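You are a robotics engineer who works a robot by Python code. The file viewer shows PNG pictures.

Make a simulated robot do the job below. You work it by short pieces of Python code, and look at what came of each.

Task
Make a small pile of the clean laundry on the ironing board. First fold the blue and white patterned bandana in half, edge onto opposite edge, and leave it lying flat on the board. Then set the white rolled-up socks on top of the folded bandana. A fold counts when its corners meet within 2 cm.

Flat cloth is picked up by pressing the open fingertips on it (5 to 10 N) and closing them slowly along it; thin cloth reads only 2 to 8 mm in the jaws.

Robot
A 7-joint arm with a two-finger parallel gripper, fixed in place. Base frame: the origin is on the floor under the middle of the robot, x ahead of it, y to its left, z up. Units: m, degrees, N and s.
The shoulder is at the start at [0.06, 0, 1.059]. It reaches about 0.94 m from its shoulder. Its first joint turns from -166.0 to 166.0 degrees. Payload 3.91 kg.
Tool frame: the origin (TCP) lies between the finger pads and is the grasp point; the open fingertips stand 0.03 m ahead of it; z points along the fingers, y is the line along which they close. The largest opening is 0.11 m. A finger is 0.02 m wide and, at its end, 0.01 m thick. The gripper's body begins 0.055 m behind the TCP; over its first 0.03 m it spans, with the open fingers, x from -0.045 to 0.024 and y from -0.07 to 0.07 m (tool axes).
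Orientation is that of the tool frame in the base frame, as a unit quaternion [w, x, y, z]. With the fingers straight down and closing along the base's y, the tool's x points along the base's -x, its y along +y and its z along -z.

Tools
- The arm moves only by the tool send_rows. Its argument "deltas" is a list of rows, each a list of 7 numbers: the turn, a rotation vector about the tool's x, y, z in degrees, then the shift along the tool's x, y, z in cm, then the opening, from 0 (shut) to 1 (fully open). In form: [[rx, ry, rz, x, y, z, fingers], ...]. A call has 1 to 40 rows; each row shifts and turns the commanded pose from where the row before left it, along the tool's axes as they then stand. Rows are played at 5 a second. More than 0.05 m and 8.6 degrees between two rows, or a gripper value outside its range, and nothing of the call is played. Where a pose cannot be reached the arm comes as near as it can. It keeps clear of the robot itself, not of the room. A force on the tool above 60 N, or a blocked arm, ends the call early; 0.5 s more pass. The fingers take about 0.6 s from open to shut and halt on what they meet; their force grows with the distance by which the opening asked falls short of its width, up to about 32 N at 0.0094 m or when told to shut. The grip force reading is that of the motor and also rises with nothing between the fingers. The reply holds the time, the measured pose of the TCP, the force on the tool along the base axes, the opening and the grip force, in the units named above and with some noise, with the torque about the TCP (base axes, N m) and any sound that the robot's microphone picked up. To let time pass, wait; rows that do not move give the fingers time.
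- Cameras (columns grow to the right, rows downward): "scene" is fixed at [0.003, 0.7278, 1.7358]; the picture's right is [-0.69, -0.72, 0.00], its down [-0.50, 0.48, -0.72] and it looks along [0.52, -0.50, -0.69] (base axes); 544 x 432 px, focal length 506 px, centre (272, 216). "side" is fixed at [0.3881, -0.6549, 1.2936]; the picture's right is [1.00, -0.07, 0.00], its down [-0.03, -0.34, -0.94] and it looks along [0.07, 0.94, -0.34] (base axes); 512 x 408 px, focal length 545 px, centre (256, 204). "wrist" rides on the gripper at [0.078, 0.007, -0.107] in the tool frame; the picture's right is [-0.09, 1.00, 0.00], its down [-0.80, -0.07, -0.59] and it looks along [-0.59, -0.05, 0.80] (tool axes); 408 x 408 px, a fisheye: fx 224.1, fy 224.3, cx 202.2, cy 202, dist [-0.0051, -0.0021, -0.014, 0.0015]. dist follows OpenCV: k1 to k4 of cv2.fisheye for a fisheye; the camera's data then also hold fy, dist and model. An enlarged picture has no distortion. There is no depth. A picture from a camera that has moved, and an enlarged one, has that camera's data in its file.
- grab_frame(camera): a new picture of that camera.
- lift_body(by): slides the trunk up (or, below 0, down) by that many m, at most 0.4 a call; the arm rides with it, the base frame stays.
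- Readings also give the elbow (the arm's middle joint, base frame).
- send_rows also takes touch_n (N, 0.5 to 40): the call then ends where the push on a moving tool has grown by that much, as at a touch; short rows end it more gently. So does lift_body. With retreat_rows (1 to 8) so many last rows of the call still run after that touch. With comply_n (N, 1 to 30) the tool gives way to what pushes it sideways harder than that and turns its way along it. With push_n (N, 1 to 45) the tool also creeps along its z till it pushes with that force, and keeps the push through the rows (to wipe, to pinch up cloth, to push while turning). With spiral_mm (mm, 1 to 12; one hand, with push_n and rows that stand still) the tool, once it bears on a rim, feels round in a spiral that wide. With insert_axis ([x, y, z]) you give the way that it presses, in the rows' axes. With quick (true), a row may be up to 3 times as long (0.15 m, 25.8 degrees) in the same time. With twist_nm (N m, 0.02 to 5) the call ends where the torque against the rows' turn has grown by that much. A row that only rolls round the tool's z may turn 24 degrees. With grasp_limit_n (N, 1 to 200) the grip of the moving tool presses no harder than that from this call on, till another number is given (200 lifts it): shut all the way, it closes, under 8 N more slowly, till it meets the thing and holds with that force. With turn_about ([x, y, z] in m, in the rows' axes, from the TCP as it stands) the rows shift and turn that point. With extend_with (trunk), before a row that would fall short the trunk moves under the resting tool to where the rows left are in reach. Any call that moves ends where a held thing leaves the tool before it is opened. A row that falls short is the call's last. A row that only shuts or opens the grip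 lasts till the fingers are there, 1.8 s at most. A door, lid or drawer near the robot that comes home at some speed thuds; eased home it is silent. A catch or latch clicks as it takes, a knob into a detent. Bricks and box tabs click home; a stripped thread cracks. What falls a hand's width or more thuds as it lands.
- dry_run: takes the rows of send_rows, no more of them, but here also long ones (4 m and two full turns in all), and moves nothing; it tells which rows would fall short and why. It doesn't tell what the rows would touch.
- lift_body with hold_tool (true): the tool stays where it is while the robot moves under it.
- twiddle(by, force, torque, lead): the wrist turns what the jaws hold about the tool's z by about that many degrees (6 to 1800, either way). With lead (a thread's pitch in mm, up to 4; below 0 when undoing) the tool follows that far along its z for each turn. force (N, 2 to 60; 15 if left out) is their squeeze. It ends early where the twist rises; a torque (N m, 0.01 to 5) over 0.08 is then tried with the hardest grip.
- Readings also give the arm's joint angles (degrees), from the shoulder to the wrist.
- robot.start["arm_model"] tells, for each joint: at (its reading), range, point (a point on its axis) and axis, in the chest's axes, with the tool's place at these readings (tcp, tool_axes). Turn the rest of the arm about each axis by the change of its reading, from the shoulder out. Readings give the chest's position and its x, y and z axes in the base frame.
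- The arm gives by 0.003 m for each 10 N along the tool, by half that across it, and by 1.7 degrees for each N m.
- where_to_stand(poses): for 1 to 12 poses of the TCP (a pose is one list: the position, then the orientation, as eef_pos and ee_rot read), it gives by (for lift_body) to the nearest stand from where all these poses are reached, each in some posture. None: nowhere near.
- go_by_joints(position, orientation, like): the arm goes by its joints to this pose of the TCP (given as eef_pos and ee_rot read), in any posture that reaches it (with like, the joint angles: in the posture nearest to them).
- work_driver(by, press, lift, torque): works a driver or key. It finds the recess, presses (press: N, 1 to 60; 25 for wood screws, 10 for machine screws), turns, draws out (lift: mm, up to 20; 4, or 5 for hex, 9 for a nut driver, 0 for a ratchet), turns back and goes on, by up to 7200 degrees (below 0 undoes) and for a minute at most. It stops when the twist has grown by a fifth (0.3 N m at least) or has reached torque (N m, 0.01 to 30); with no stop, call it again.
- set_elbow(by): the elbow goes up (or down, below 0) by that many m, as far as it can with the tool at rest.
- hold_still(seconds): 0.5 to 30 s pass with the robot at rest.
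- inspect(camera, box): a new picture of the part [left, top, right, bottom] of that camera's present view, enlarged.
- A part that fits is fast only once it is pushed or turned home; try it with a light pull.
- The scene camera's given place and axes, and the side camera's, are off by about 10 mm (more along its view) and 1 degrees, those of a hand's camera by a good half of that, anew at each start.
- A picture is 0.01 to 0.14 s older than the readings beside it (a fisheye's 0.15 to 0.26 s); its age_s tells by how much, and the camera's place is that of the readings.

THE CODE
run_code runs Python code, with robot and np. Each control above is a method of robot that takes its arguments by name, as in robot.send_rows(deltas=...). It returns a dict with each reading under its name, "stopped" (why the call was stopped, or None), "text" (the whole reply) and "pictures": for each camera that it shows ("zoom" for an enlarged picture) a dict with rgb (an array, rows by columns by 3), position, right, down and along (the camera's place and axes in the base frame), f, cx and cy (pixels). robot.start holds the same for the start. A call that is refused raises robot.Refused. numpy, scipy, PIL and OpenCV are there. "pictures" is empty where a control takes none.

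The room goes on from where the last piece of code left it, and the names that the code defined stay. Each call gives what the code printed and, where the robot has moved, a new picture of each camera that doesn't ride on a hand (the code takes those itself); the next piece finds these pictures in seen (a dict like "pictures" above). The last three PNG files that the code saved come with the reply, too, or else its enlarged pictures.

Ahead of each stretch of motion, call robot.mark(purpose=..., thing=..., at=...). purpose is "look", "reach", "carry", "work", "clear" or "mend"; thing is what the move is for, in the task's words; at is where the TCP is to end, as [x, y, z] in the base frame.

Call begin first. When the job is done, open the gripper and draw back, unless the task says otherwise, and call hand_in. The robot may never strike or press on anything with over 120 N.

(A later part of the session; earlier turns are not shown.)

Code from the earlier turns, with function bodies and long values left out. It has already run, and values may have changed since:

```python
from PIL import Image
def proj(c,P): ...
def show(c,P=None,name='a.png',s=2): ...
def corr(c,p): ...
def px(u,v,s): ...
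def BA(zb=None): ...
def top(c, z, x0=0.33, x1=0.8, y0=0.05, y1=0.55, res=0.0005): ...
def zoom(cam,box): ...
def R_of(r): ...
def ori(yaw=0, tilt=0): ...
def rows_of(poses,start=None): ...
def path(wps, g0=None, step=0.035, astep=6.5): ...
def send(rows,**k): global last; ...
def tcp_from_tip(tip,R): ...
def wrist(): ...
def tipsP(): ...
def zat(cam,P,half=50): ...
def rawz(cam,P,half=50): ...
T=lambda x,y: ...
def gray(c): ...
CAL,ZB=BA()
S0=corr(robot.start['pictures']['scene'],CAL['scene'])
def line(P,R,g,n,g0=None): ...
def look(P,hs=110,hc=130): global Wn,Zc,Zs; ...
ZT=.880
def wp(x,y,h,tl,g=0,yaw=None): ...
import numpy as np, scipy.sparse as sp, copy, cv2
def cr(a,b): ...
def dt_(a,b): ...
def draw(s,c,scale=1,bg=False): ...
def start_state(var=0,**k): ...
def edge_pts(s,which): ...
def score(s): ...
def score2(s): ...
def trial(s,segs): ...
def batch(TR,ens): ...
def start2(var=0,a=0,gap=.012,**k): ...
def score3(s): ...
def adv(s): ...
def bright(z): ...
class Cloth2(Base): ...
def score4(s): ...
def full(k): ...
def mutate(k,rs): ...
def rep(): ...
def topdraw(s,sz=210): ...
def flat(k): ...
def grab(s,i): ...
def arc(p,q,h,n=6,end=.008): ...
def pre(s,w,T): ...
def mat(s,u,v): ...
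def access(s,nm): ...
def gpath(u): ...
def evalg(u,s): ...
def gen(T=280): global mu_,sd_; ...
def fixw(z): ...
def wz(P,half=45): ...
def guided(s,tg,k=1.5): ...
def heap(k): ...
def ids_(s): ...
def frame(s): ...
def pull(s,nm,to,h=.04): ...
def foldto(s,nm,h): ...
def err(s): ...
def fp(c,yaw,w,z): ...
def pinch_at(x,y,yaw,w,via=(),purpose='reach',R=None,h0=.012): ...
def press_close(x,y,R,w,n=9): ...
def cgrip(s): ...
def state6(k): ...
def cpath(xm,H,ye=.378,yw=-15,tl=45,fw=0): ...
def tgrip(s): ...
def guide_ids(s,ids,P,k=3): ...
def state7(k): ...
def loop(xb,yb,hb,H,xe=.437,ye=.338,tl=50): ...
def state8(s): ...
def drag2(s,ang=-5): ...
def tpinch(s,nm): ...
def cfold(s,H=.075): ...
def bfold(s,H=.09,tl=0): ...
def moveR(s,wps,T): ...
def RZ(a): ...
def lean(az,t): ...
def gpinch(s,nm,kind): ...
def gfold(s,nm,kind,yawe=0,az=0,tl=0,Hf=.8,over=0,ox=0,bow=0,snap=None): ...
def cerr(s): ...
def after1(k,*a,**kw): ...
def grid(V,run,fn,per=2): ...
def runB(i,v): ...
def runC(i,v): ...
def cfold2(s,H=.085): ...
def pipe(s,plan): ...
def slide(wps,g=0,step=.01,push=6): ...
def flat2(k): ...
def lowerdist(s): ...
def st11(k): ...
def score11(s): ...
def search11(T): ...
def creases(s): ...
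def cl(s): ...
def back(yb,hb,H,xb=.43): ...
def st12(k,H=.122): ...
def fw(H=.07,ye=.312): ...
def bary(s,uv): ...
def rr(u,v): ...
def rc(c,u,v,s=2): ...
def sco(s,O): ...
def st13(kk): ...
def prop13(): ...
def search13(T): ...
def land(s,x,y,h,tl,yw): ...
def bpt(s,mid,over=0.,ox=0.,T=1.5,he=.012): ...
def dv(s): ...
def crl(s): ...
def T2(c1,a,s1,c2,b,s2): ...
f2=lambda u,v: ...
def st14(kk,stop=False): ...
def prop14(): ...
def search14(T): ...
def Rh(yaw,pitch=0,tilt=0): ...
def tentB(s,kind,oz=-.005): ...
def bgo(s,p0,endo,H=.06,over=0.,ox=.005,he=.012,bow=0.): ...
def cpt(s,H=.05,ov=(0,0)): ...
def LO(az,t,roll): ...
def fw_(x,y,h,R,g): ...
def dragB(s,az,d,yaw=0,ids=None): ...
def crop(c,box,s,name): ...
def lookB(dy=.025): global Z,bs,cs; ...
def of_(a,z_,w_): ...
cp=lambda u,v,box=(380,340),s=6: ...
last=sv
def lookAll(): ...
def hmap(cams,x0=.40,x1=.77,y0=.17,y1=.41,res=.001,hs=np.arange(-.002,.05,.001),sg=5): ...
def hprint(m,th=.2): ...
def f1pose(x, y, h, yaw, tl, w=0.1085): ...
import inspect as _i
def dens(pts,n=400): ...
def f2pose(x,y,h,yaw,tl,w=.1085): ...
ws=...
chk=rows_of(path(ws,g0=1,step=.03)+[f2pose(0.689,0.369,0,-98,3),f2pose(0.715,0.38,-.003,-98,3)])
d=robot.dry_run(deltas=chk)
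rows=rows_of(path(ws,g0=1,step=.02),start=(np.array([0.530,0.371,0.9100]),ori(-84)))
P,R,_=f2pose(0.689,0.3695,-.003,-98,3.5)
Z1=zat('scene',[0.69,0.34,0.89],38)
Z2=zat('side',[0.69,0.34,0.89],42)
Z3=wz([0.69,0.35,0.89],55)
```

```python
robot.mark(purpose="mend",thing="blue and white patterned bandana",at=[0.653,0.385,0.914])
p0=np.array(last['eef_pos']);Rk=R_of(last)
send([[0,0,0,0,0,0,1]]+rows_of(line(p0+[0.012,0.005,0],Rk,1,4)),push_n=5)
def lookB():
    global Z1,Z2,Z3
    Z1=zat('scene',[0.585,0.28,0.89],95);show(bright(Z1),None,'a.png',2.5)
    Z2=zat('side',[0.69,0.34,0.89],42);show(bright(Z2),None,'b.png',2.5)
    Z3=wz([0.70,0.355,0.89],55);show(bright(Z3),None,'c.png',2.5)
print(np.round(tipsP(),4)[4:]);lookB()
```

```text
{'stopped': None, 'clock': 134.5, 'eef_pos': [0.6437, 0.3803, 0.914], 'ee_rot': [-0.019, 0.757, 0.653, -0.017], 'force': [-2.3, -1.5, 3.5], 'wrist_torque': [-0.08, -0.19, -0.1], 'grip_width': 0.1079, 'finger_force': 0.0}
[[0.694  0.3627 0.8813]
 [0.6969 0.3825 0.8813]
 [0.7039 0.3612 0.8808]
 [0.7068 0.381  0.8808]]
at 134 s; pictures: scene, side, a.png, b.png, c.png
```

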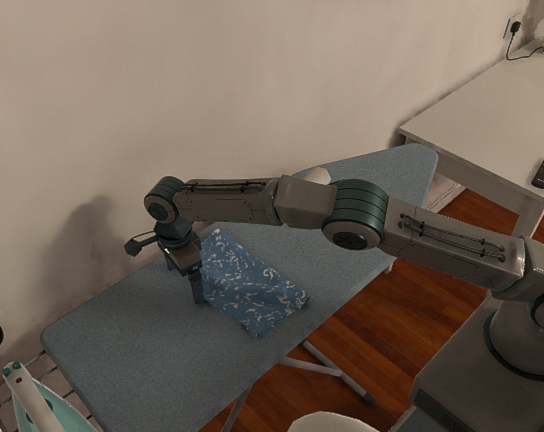

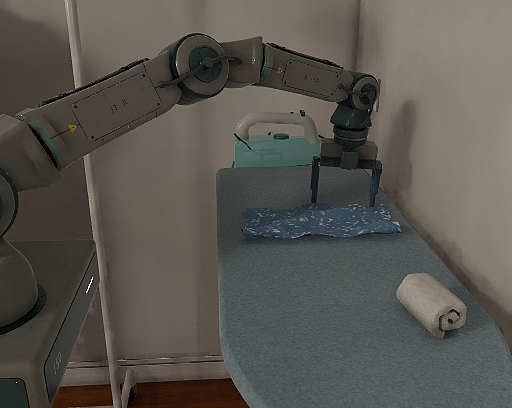

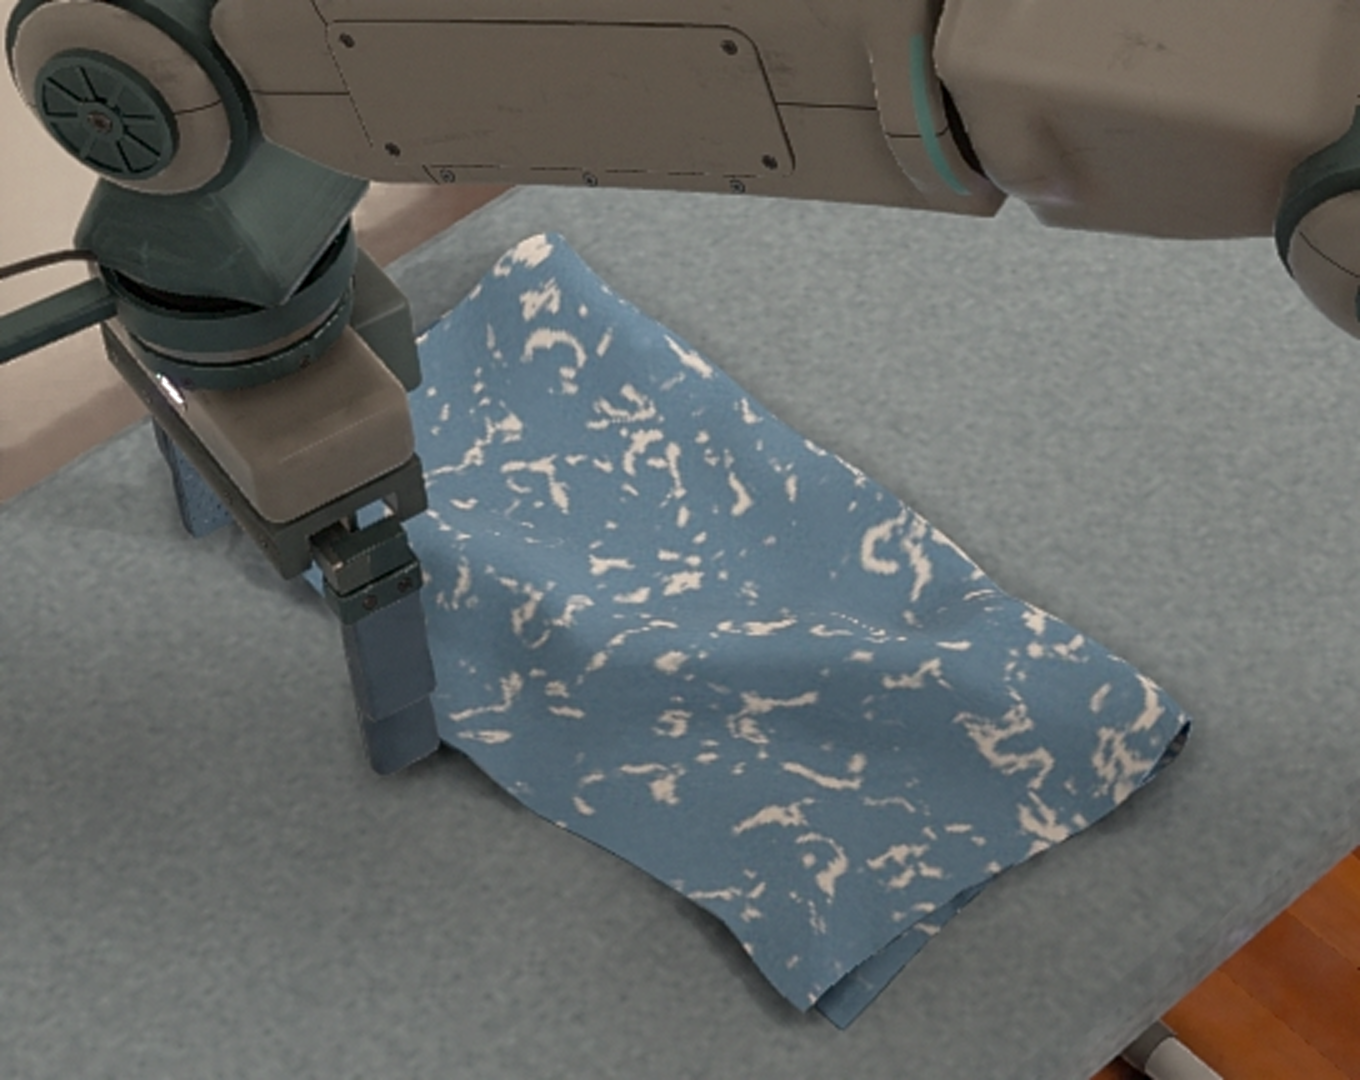

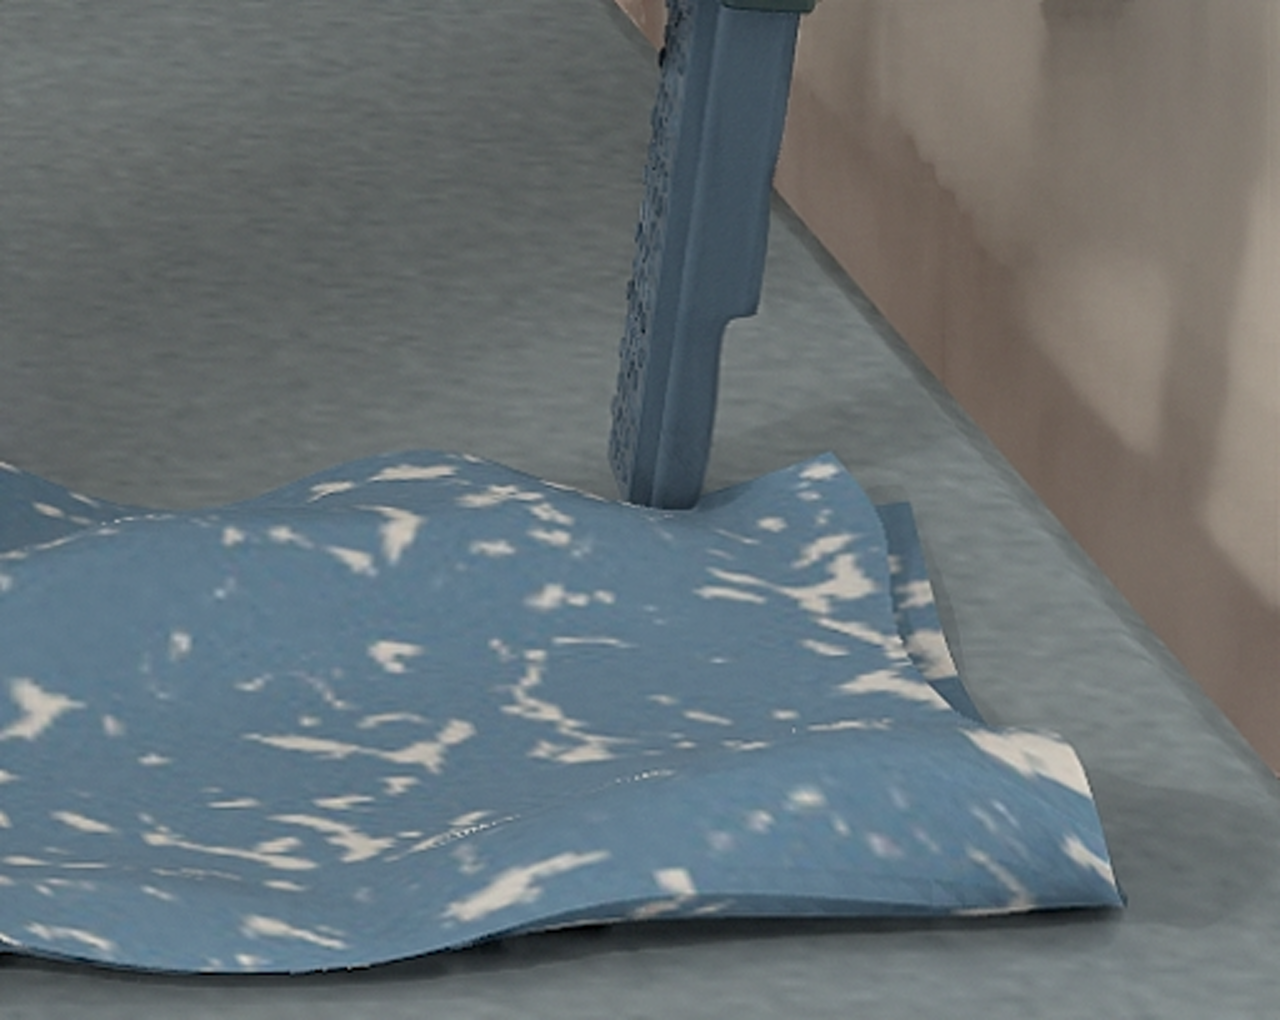

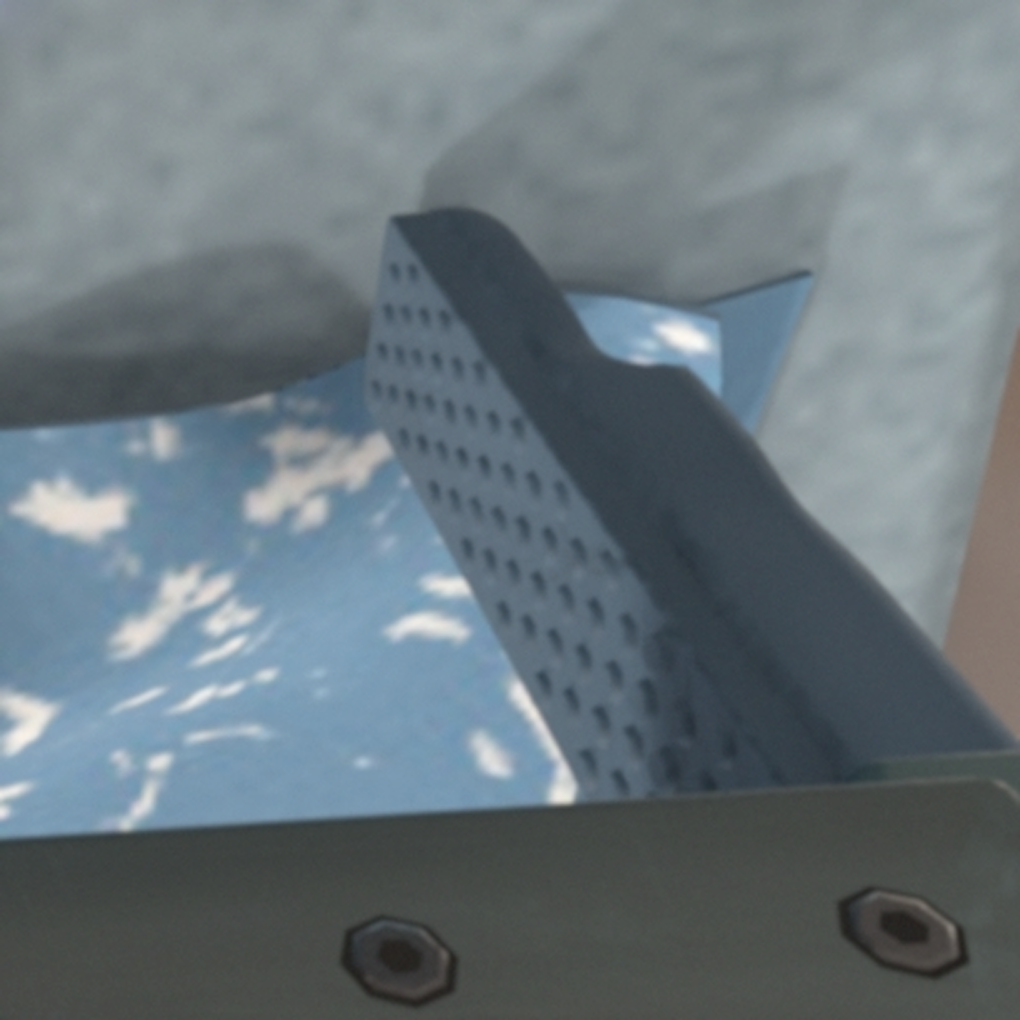

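```python
print('A',T2(Z2,(910,502),2.5,Z3,(812,273),2.5),'B',T2(Z2,(832,451),2.5,Z3,(720,320),2.5))
p0=np.array(last['eef_pos']);Rk=R_of(last)
send(rows_of(line(p0+[0.007,0.003,0],Rk,1,3)),push_n=5)
print(np.round(tipsP(),4)[4:]);lookB()
```

```text
A (array([ 0.7357,  0.3683, -0.0004]), 0.0004) B (array([0.7247, 0.3697, 0.0069]), 0.0005)
{'stopped': None, 'clock': 135.4, 'eef_pos': [0.6496, 0.3847, 0.9137], 'ee_rot': [-0.019, 0.756, 0.655, -0.016], 'force': [-3.5, -0.4, 5.4], 'wrist_torque': [-0.14, -0.22, -0.11], 'grip_width': 0.1075, 'finger_force': 0.1}
[[0.6998 0.3674 0.8811]
 [0.7027 0.3872 0.8811]
 [0.7097 0.366  0.8806]
 [0.7126 0.3858 0.8806]]
at 135 s; pictures: scene, side, a.png, b.png, c.png
```

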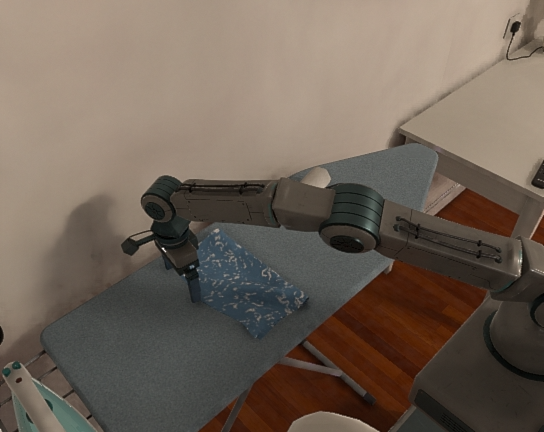

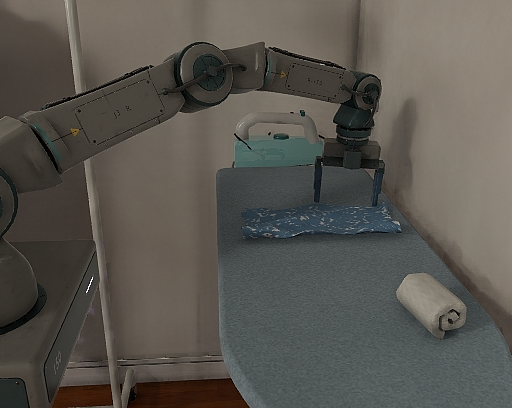

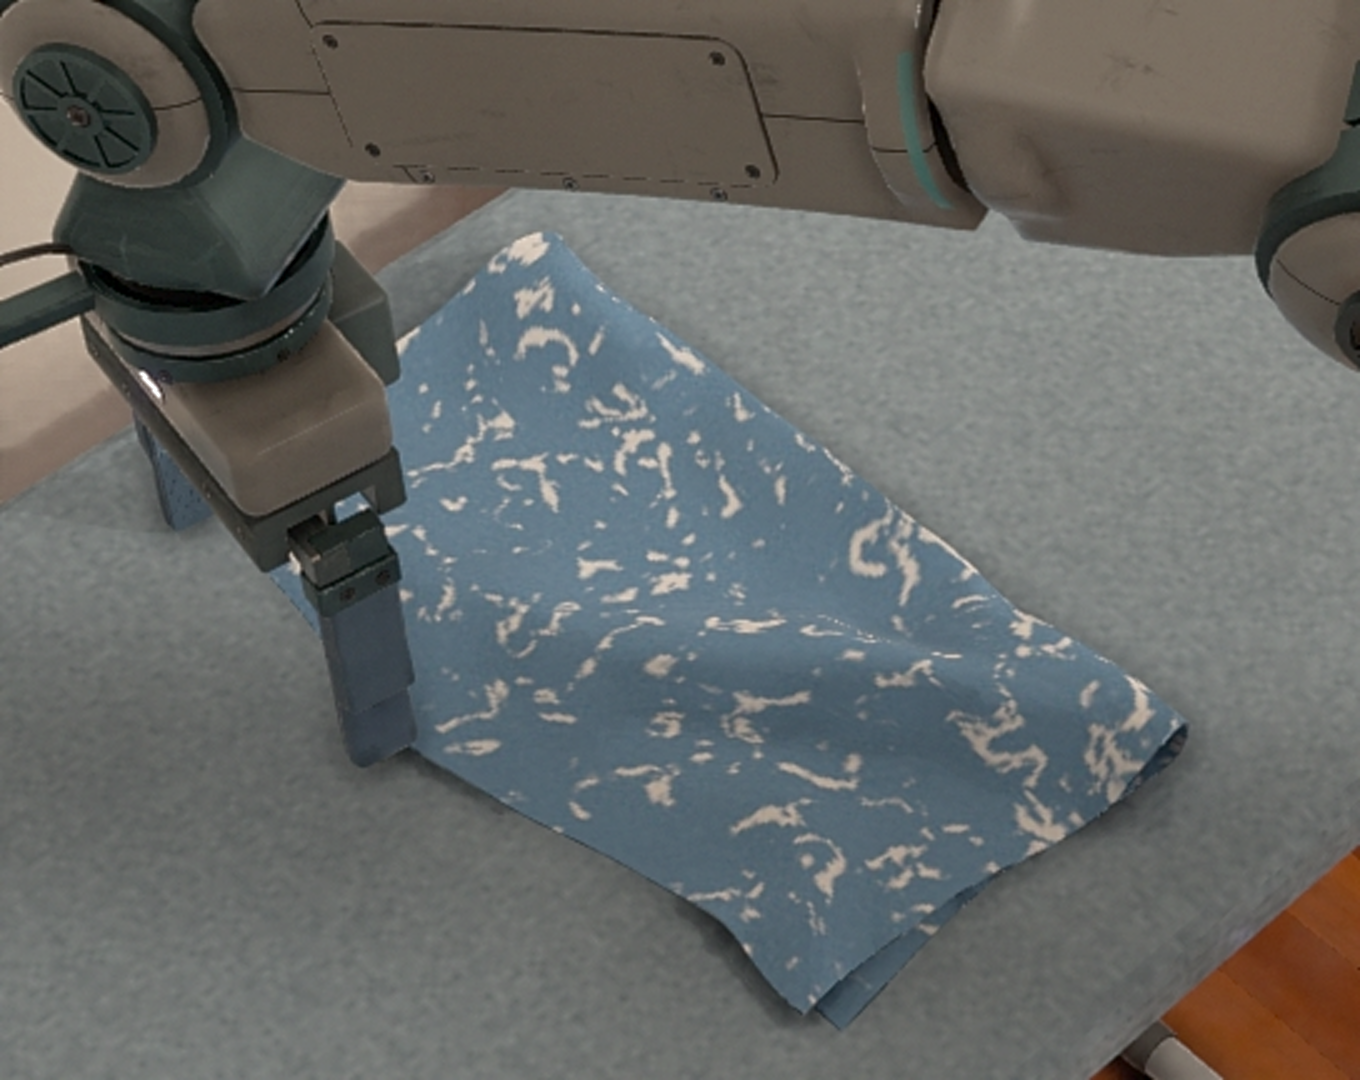

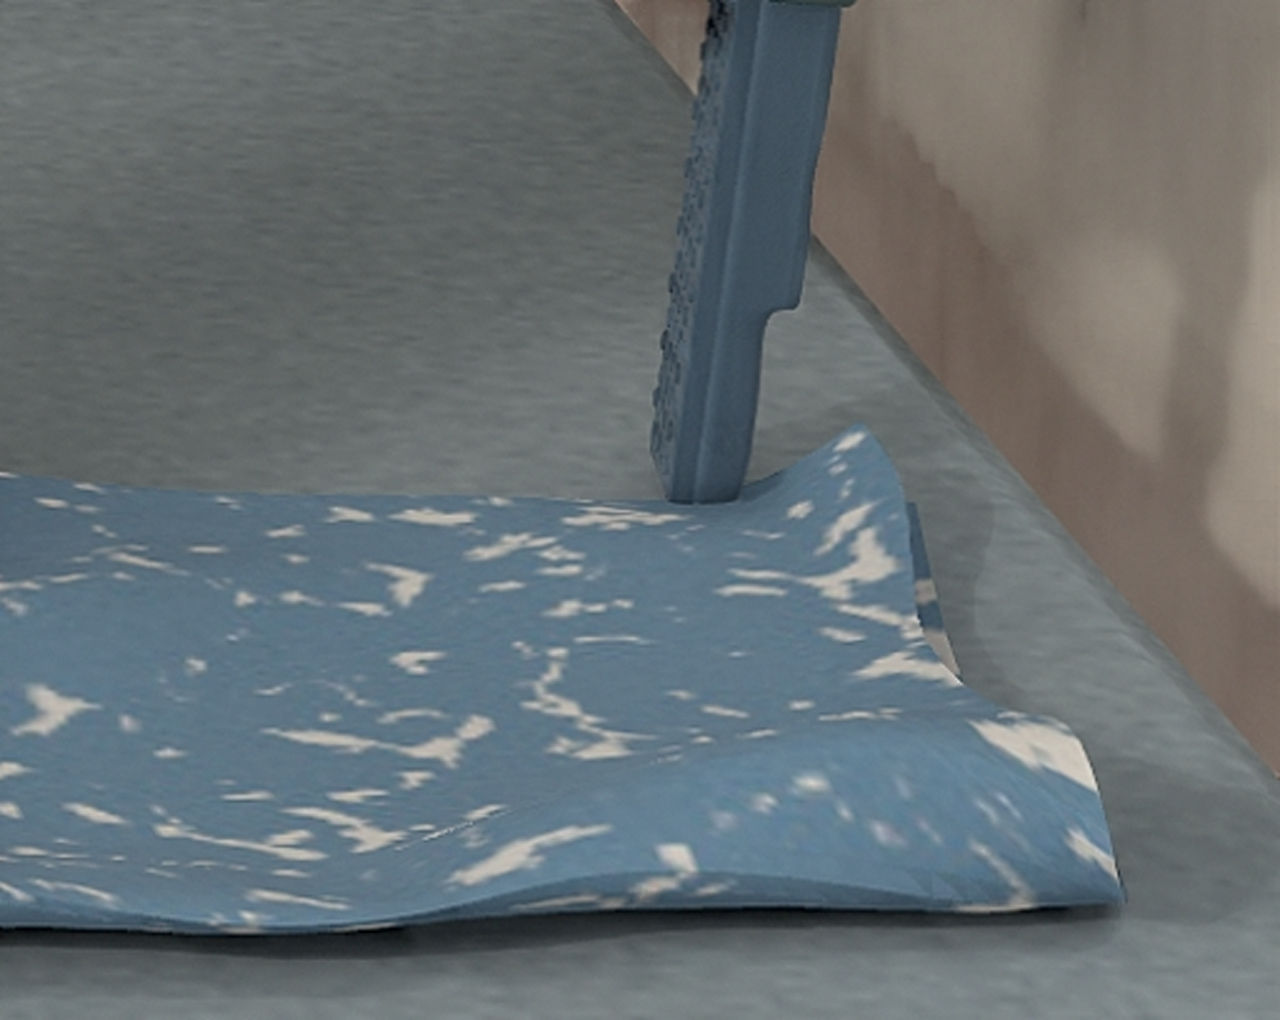

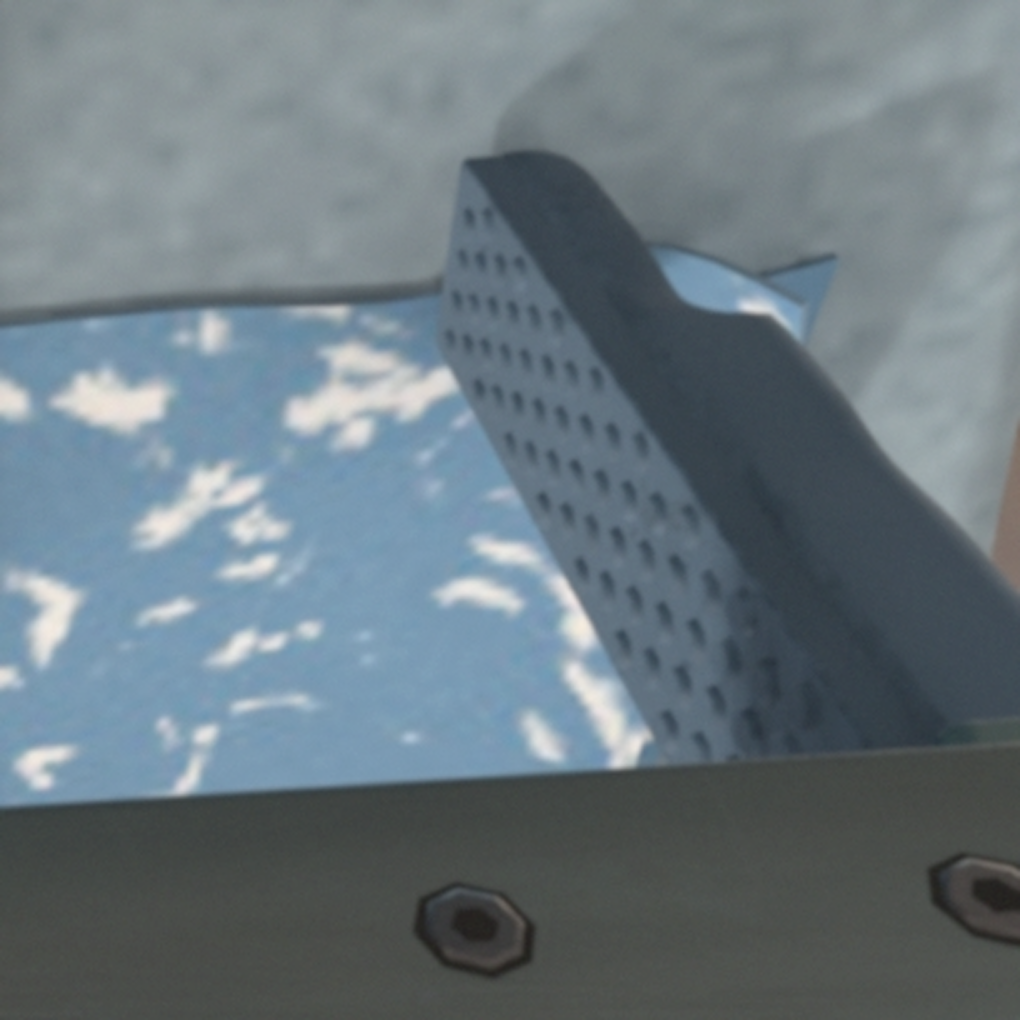

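```python
print('A',T2(Z2,(915,503),2.5,Z3,(837,256),2.5),'B',T2(Z2,(862,422),2.5,Z3,(804,303),2.5))
Ks=zat('side',[0.675,-0.045,0.905],55);show(Ks,None,'a.png',2.5)
Kc=zat('scene',[0.675,-0.045,0.905],45);show(Kc,None,'b.png',2.5)
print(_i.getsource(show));print(S0.keys(),proj(S0,np.array([0.675,-0.045,0.905])))
show(S0,[270,150,360,222],'c.png',12)
```

```text
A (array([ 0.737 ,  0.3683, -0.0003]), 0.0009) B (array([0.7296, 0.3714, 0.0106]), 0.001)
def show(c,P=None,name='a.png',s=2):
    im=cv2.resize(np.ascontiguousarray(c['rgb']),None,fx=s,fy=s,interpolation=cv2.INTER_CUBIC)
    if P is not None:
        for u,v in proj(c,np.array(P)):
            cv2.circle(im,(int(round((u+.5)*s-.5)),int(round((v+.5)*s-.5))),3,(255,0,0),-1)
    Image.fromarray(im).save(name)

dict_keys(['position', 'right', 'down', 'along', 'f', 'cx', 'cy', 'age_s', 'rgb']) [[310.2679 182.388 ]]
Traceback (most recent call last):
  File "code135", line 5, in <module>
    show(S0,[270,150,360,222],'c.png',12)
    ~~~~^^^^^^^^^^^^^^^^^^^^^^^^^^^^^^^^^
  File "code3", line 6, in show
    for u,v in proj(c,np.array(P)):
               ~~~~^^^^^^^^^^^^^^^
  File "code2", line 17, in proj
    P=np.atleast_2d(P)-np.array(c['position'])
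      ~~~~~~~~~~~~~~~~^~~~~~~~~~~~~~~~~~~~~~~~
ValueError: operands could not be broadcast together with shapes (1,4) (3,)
at 135 s; pictures: a.png, b.png
```

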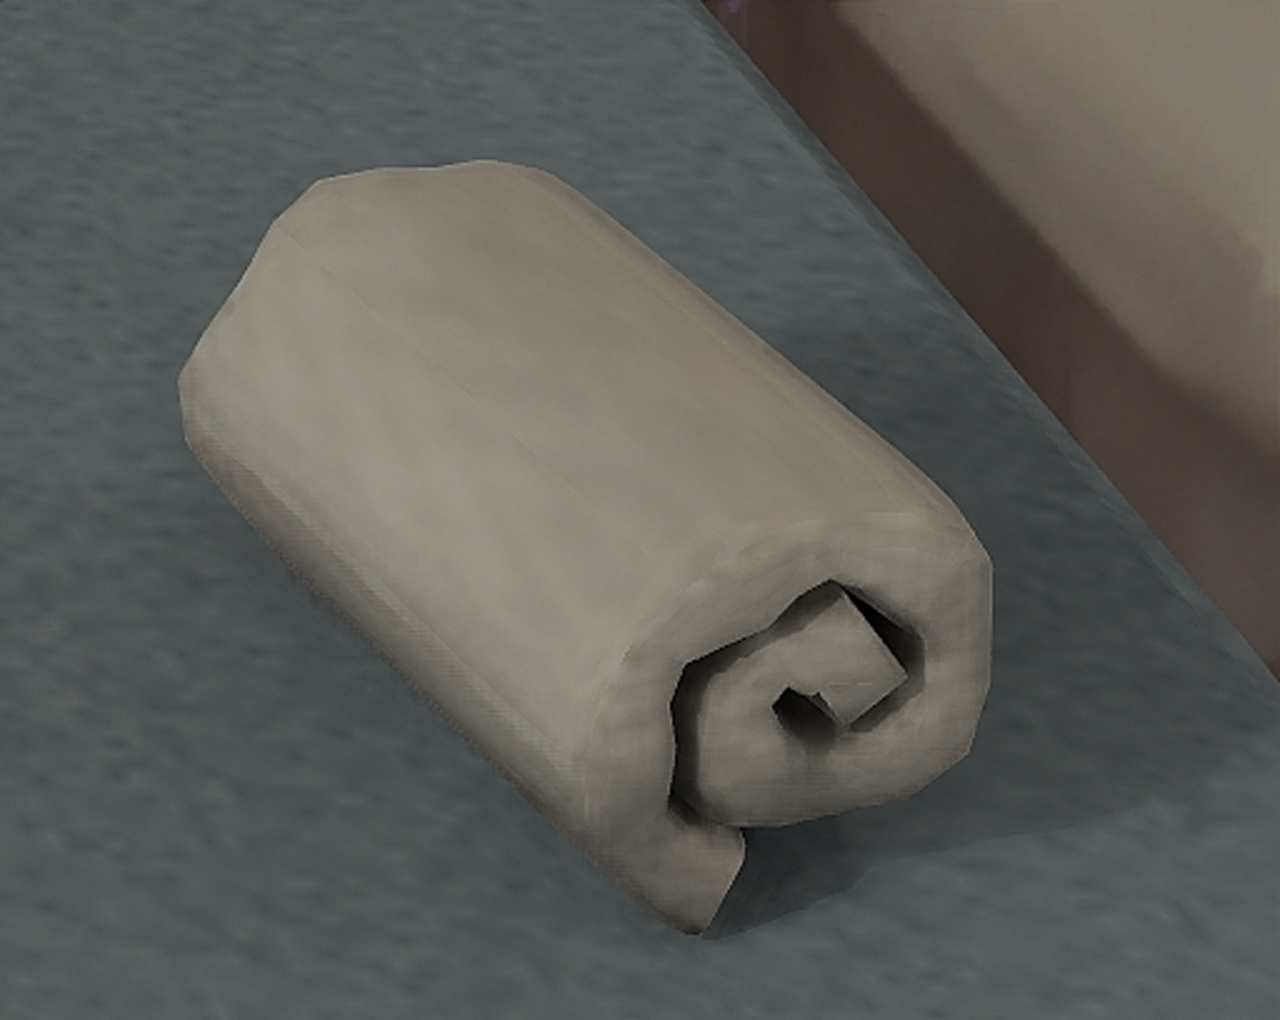

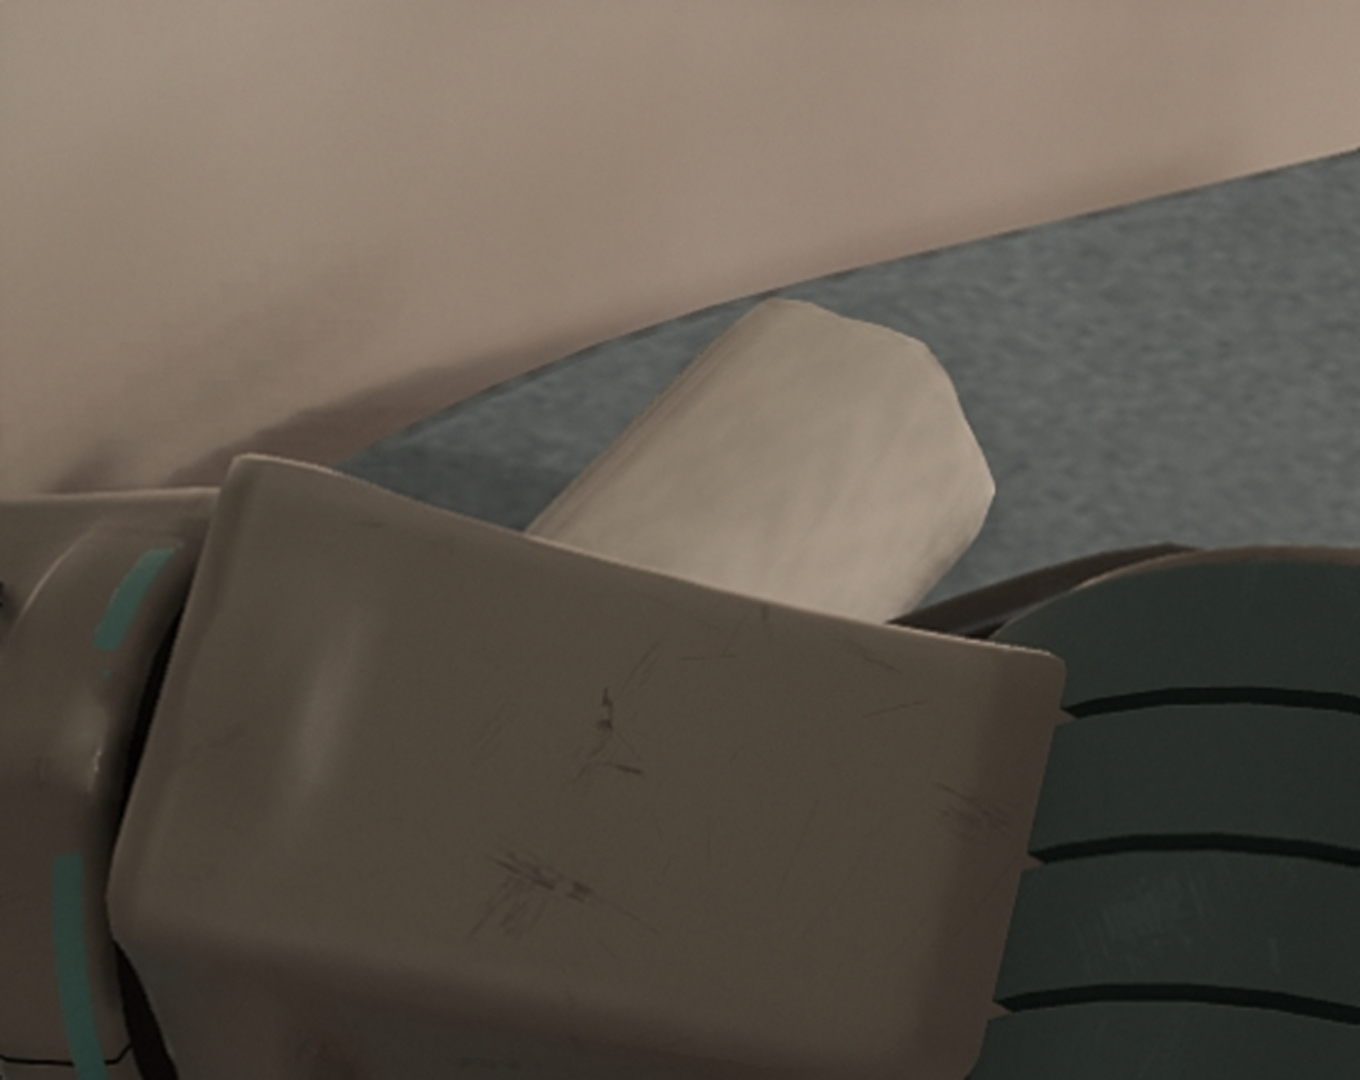

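```python
from scipy.optimize import least_squares
from scipy.spatial import ConvexHull
os_=np.array([px(*a,2.5) for a in [(178,382),(186,440),(300,578),(450,728),(600,868),(690,933),(910,797),(968,752),(992,660),(992,565),(950,500),(750,335),(548,172),(485,160),(320,180),(275,222)]])
oc_=np.array([px(*a,2.5) for a in [(530,528),(640,420),(768,299),(800,302),(920,342),(950,385),(995,490),(975,540),(918,607)]])
im=S0['rgb'][150:222,270:360];Image.fromarray(cv2.resize(im,None,fx=12,fy=12,interpolation=cv2.INTER_CUBIC)).save('c.png')
def cyl(q):
    x,y,yaw,L,a,b,ph=q;t=np.linspace(0,2*np.pi,40,endpoint=False);ph=np.radians(ph);yaw=np.radians(yaw)
    u=a*np.cos(t)*np.cos(ph)-b*np.sin(t)*np.sin(ph);w=a*np.cos(t)*np.sin(ph)+b*np.sin(t)*np.cos(ph);w=w-w.min()
    ex=np.array([np.cos(yaw),np.sin(yaw),0]);ey=np.array([-np.sin(yaw),np.cos(yaw),0])
    return np.vstack([np.array([x,y,ZB-.001])+np.outer(u,ex)+np.outer(w,[0,0,1])+s*L/2*ey for s in(-1,1)])
def res(q):
    P=cyl(q);r=[]
    for c,o,k in((Ks,os_,1),(Kc,oc_,1.3)):
        E=ConvexHull(proj(c,P)).equations;r+=list(k*(o@E[:,:2].T+E[:,2]).max(1))
    return np.array(r)
f=least_squares(res,[.675,-.045,10,.1,.032,.025,30],x_scale=[.01,.01,5,.01,.005,.005,10]);print(f.x,np.abs(f.fun).max());P=cyl(f.x);print(P.min(0),P.max(0))
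show(Ks,P,'a.png',2.5);show(Kc,P,'b.png',2.5)
imc=cv2.resize(im,None,fx=12,fy=12,interpolation=cv2.INTER_CUBIC)
for u,v in proj(S0,P): cv2.circle(imc,(int((u-270+.5)*12),int((v-150+.5)*12)),2,(255,0,0),-1)
Image.fromarray(imc).save('c.png')
```

```text
[ 0.6654 -0.0473 12.815   0.0786  0.0285  0.0278 11.0918] 7.902385333458824
[ 0.629  -0.0919  0.8781] [ 0.7019 -0.0027  0.9337]
at 135 s; pictures: a.png, b.png, c.png
```

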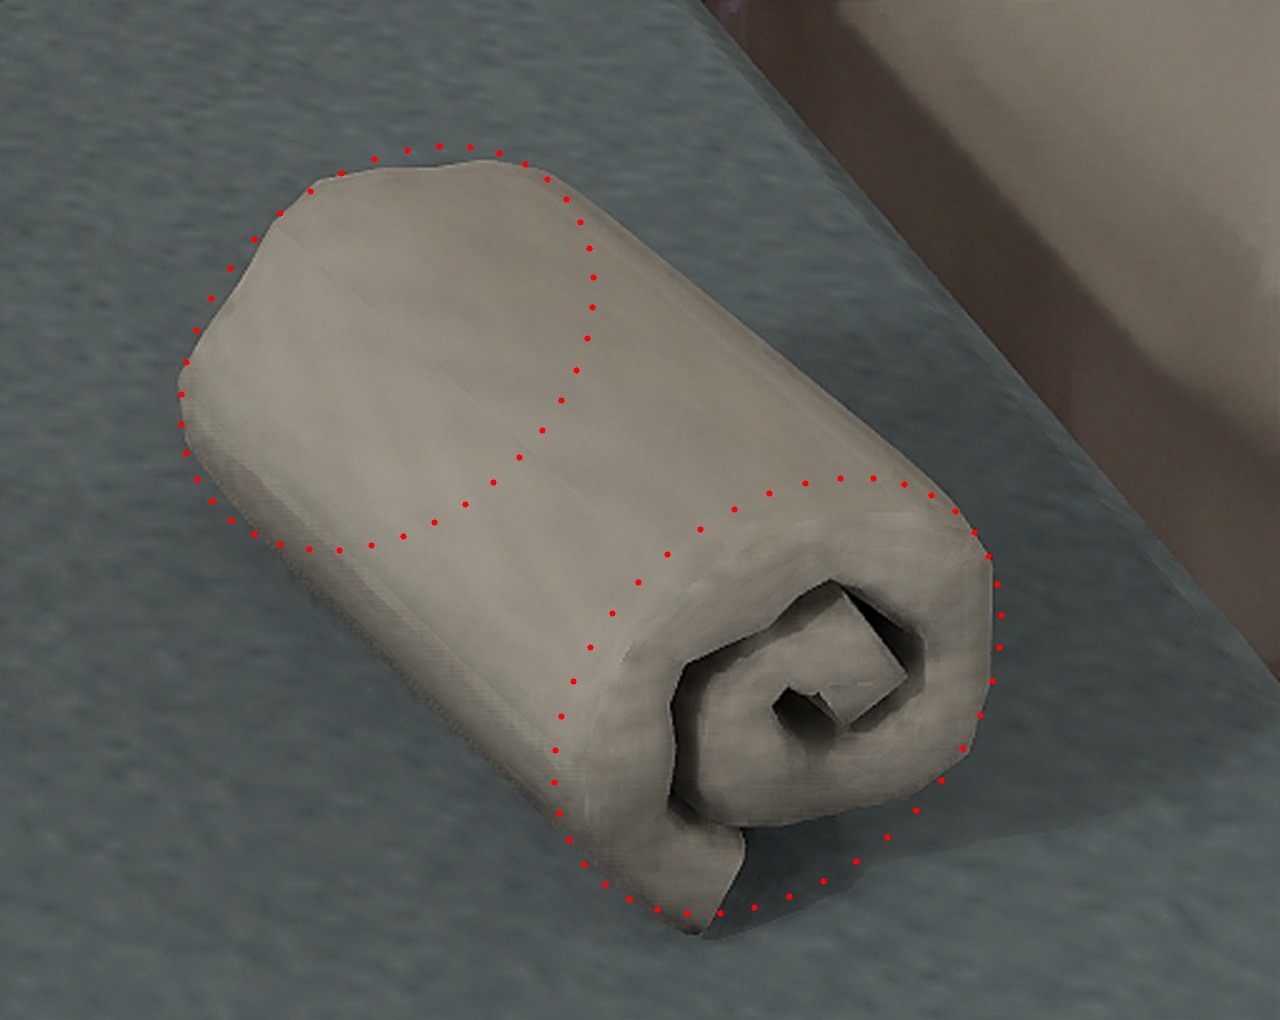

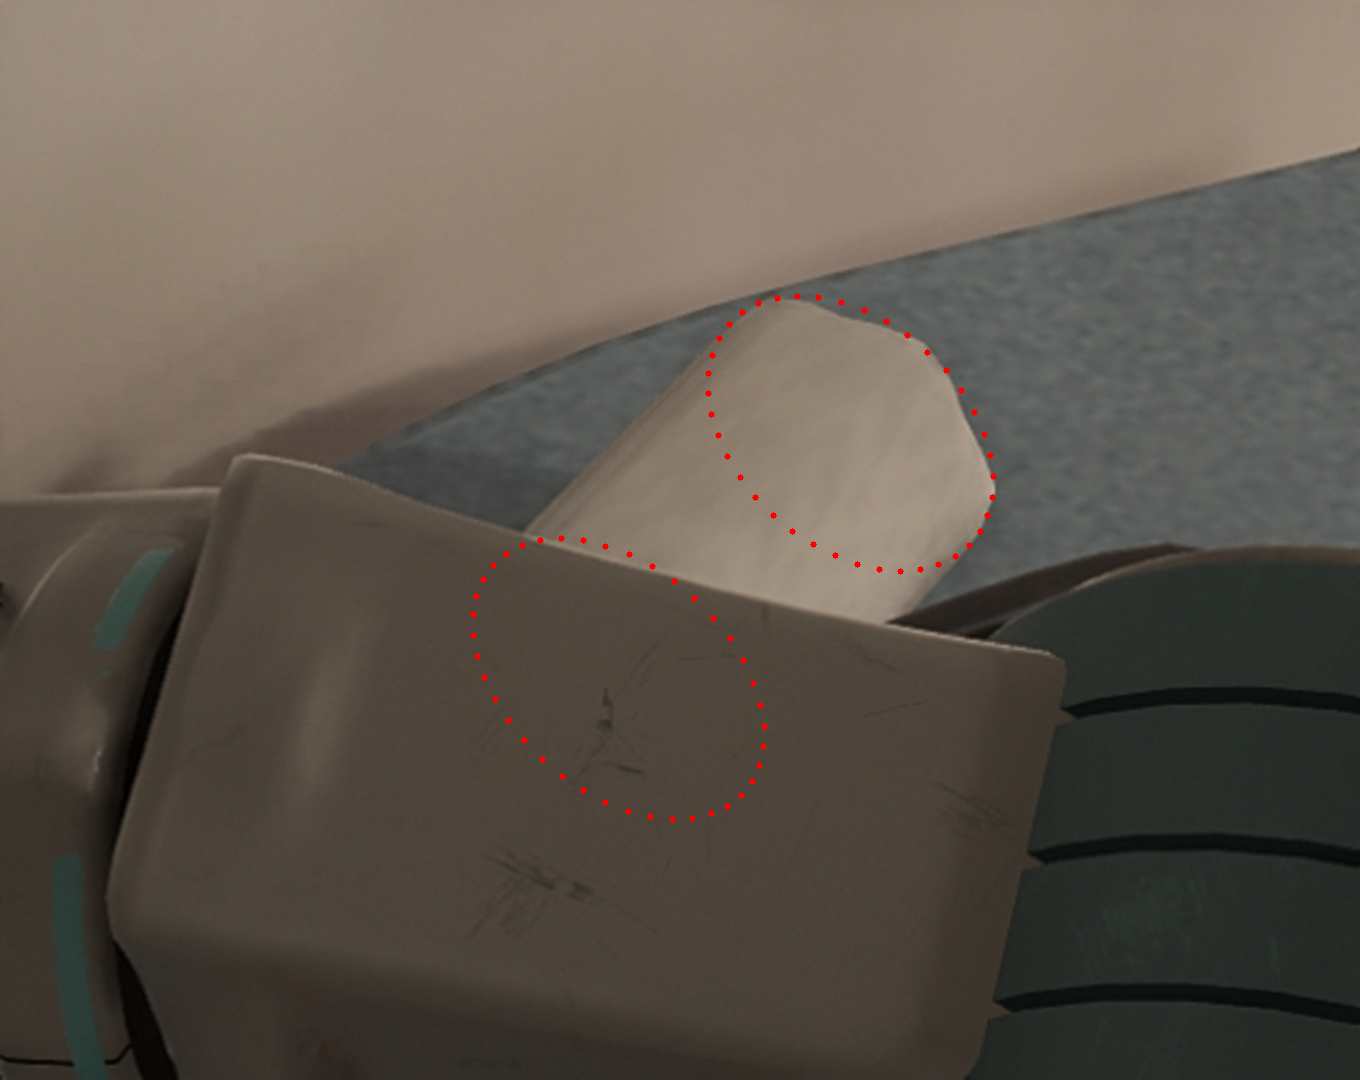

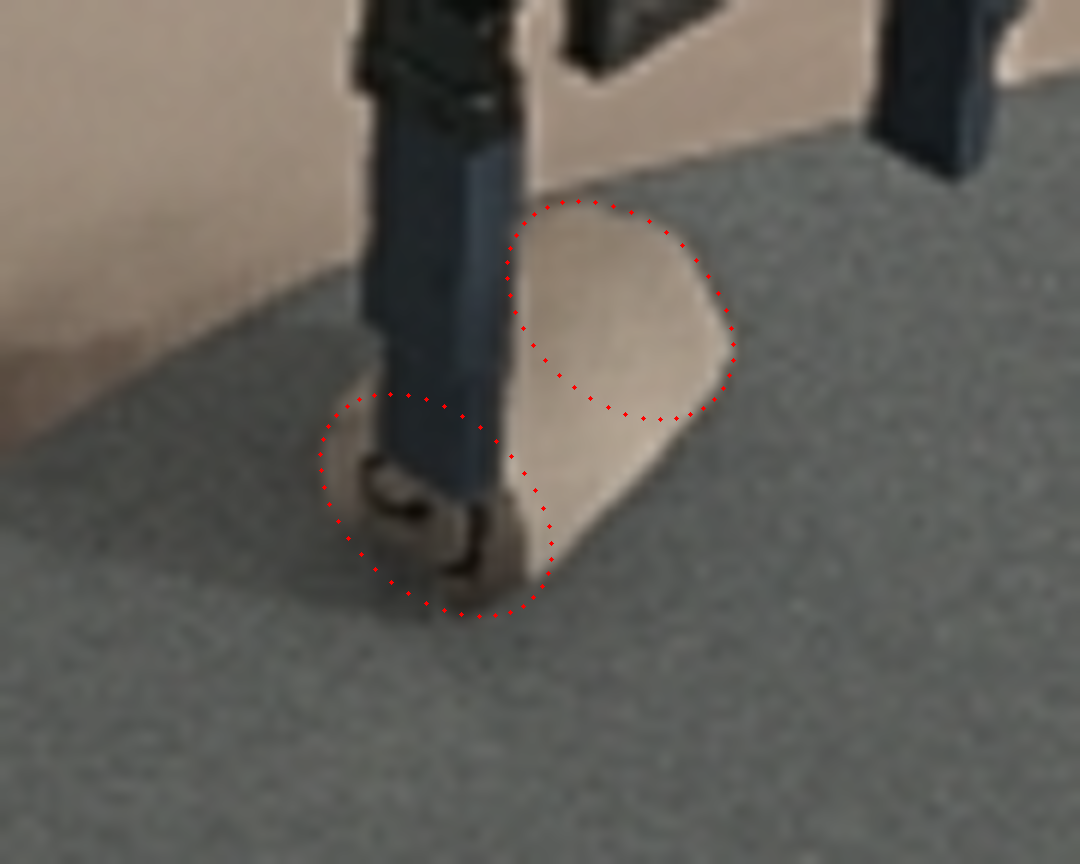

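```python
p0=np.array(last['eef_pos']);Rk=R_of(last)
robot.mark(purpose="clear",thing="blue and white patterned bandana",at=[0.648,0.365,0.985])
send(rows_of(path([(p0+[-0.001,0,0.025],Rk,1),(np.array([0.648,0.365,0.99]),ori(-95,1),1)],g0=1,step=.025)))
lookAll();hprint(hmap([Wn,Zc,Zs]))
```

```text
{'stopped': None, 'clock': 137.1, 'eef_pos': [0.6495, 0.3653, 0.987], 'ee_rot': [-0.013, 0.738, 0.675, -0.01], 'force': [-0.8, -0.4, 0.1], 'wrist_torque': [-0.02, -0.02, 0.01], 'grip_width': 0.1086, 'finger_force': 0.0}
x\y  400 390 380 370 360 350 340 330 320 310 300 290 280 270 260 250 240 230 220 210 200 190 180
0.75  -2  -2  -2  -2  -2  -2  -2  -2  -2  -1  -2  -2   .   .   .  17   9   5   3  -1   .   .   .
0.73  23  24  29  31  32   2   0   0   0   0  22  -1  -2   4   4  27  27  26  26  25  30  27  26
0.71  49  49   5   3   3   2   2   2   3   3   4   4   .   6  11  20  20  19  42  47  47  47  48
0.69   .   .   1   1   2   2   3   3   .   .   1   1   3  10  11  18  21  21   5   .   .   .   .
0.67  49  39   0   0   1   2   2   2   1   0   0   1   2   2   7  12  14  17   6   .   .   .   .
0.65  41   0   0   0   0   1   2   1   1   0   1   1   1   1   1   6   7  10   .   .   .   .   .
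0.63   .   0   0   0   2   3   3   3   2   1   1   1   1   1   1   2   2   9   4   4   .   .   .
0.61  33   2   2   1   1   3   3   6   4   1   1   1   1   1   1   1   3   6   4   4   .   .   .
0.59   3   3   2   1   1   1   3   5   5   3   1   1   1   1   2   3   4   5   5   .   .   .   .
0.57   .   4   4   2   2   3   3   8   8   8   8   1   1   1   1   .   .  16   8   .   .   .   .
0.55   .   2   1   1   1  -1   2   .   .  37  11  11  12  42   .   5   6   9   .   .   .   .   .
0.53   .   .   0   1   1   2   2   3   .   .  34  13  13  13  31   5   4   6   6   .   .   .   .
0.51   .   .   0   1   1   2   3   3   3   .   .   .  19  38  38  40  10  10   9   .   .   .   .
0.49   .   .   .   .   2   4   5   6   6   2  15   .  28  30  32  16   1  16  16   .   .   .   .
0.47   .   .   .   7   7   7   4   4   4   2   2   2  30  42   .   .  20  20   .   .   .   .   .
0.45   .   .   .   5   5   9   9   7   3   3   3   2   2   0   .   .  20  21  21   .   .   .   .
0.43   .   .   .   .   0  -2  -2  -2   0   1   3   3  27  27  41   1   .  22   9   .   .   .   .
0.41   .   .   .   .  22  23  25   .   .   .   .   .   .   .   .   .   .   .   .   .   .   .   .
at 137 s; pictures: scene, side, a.png, b.png, c.png
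```

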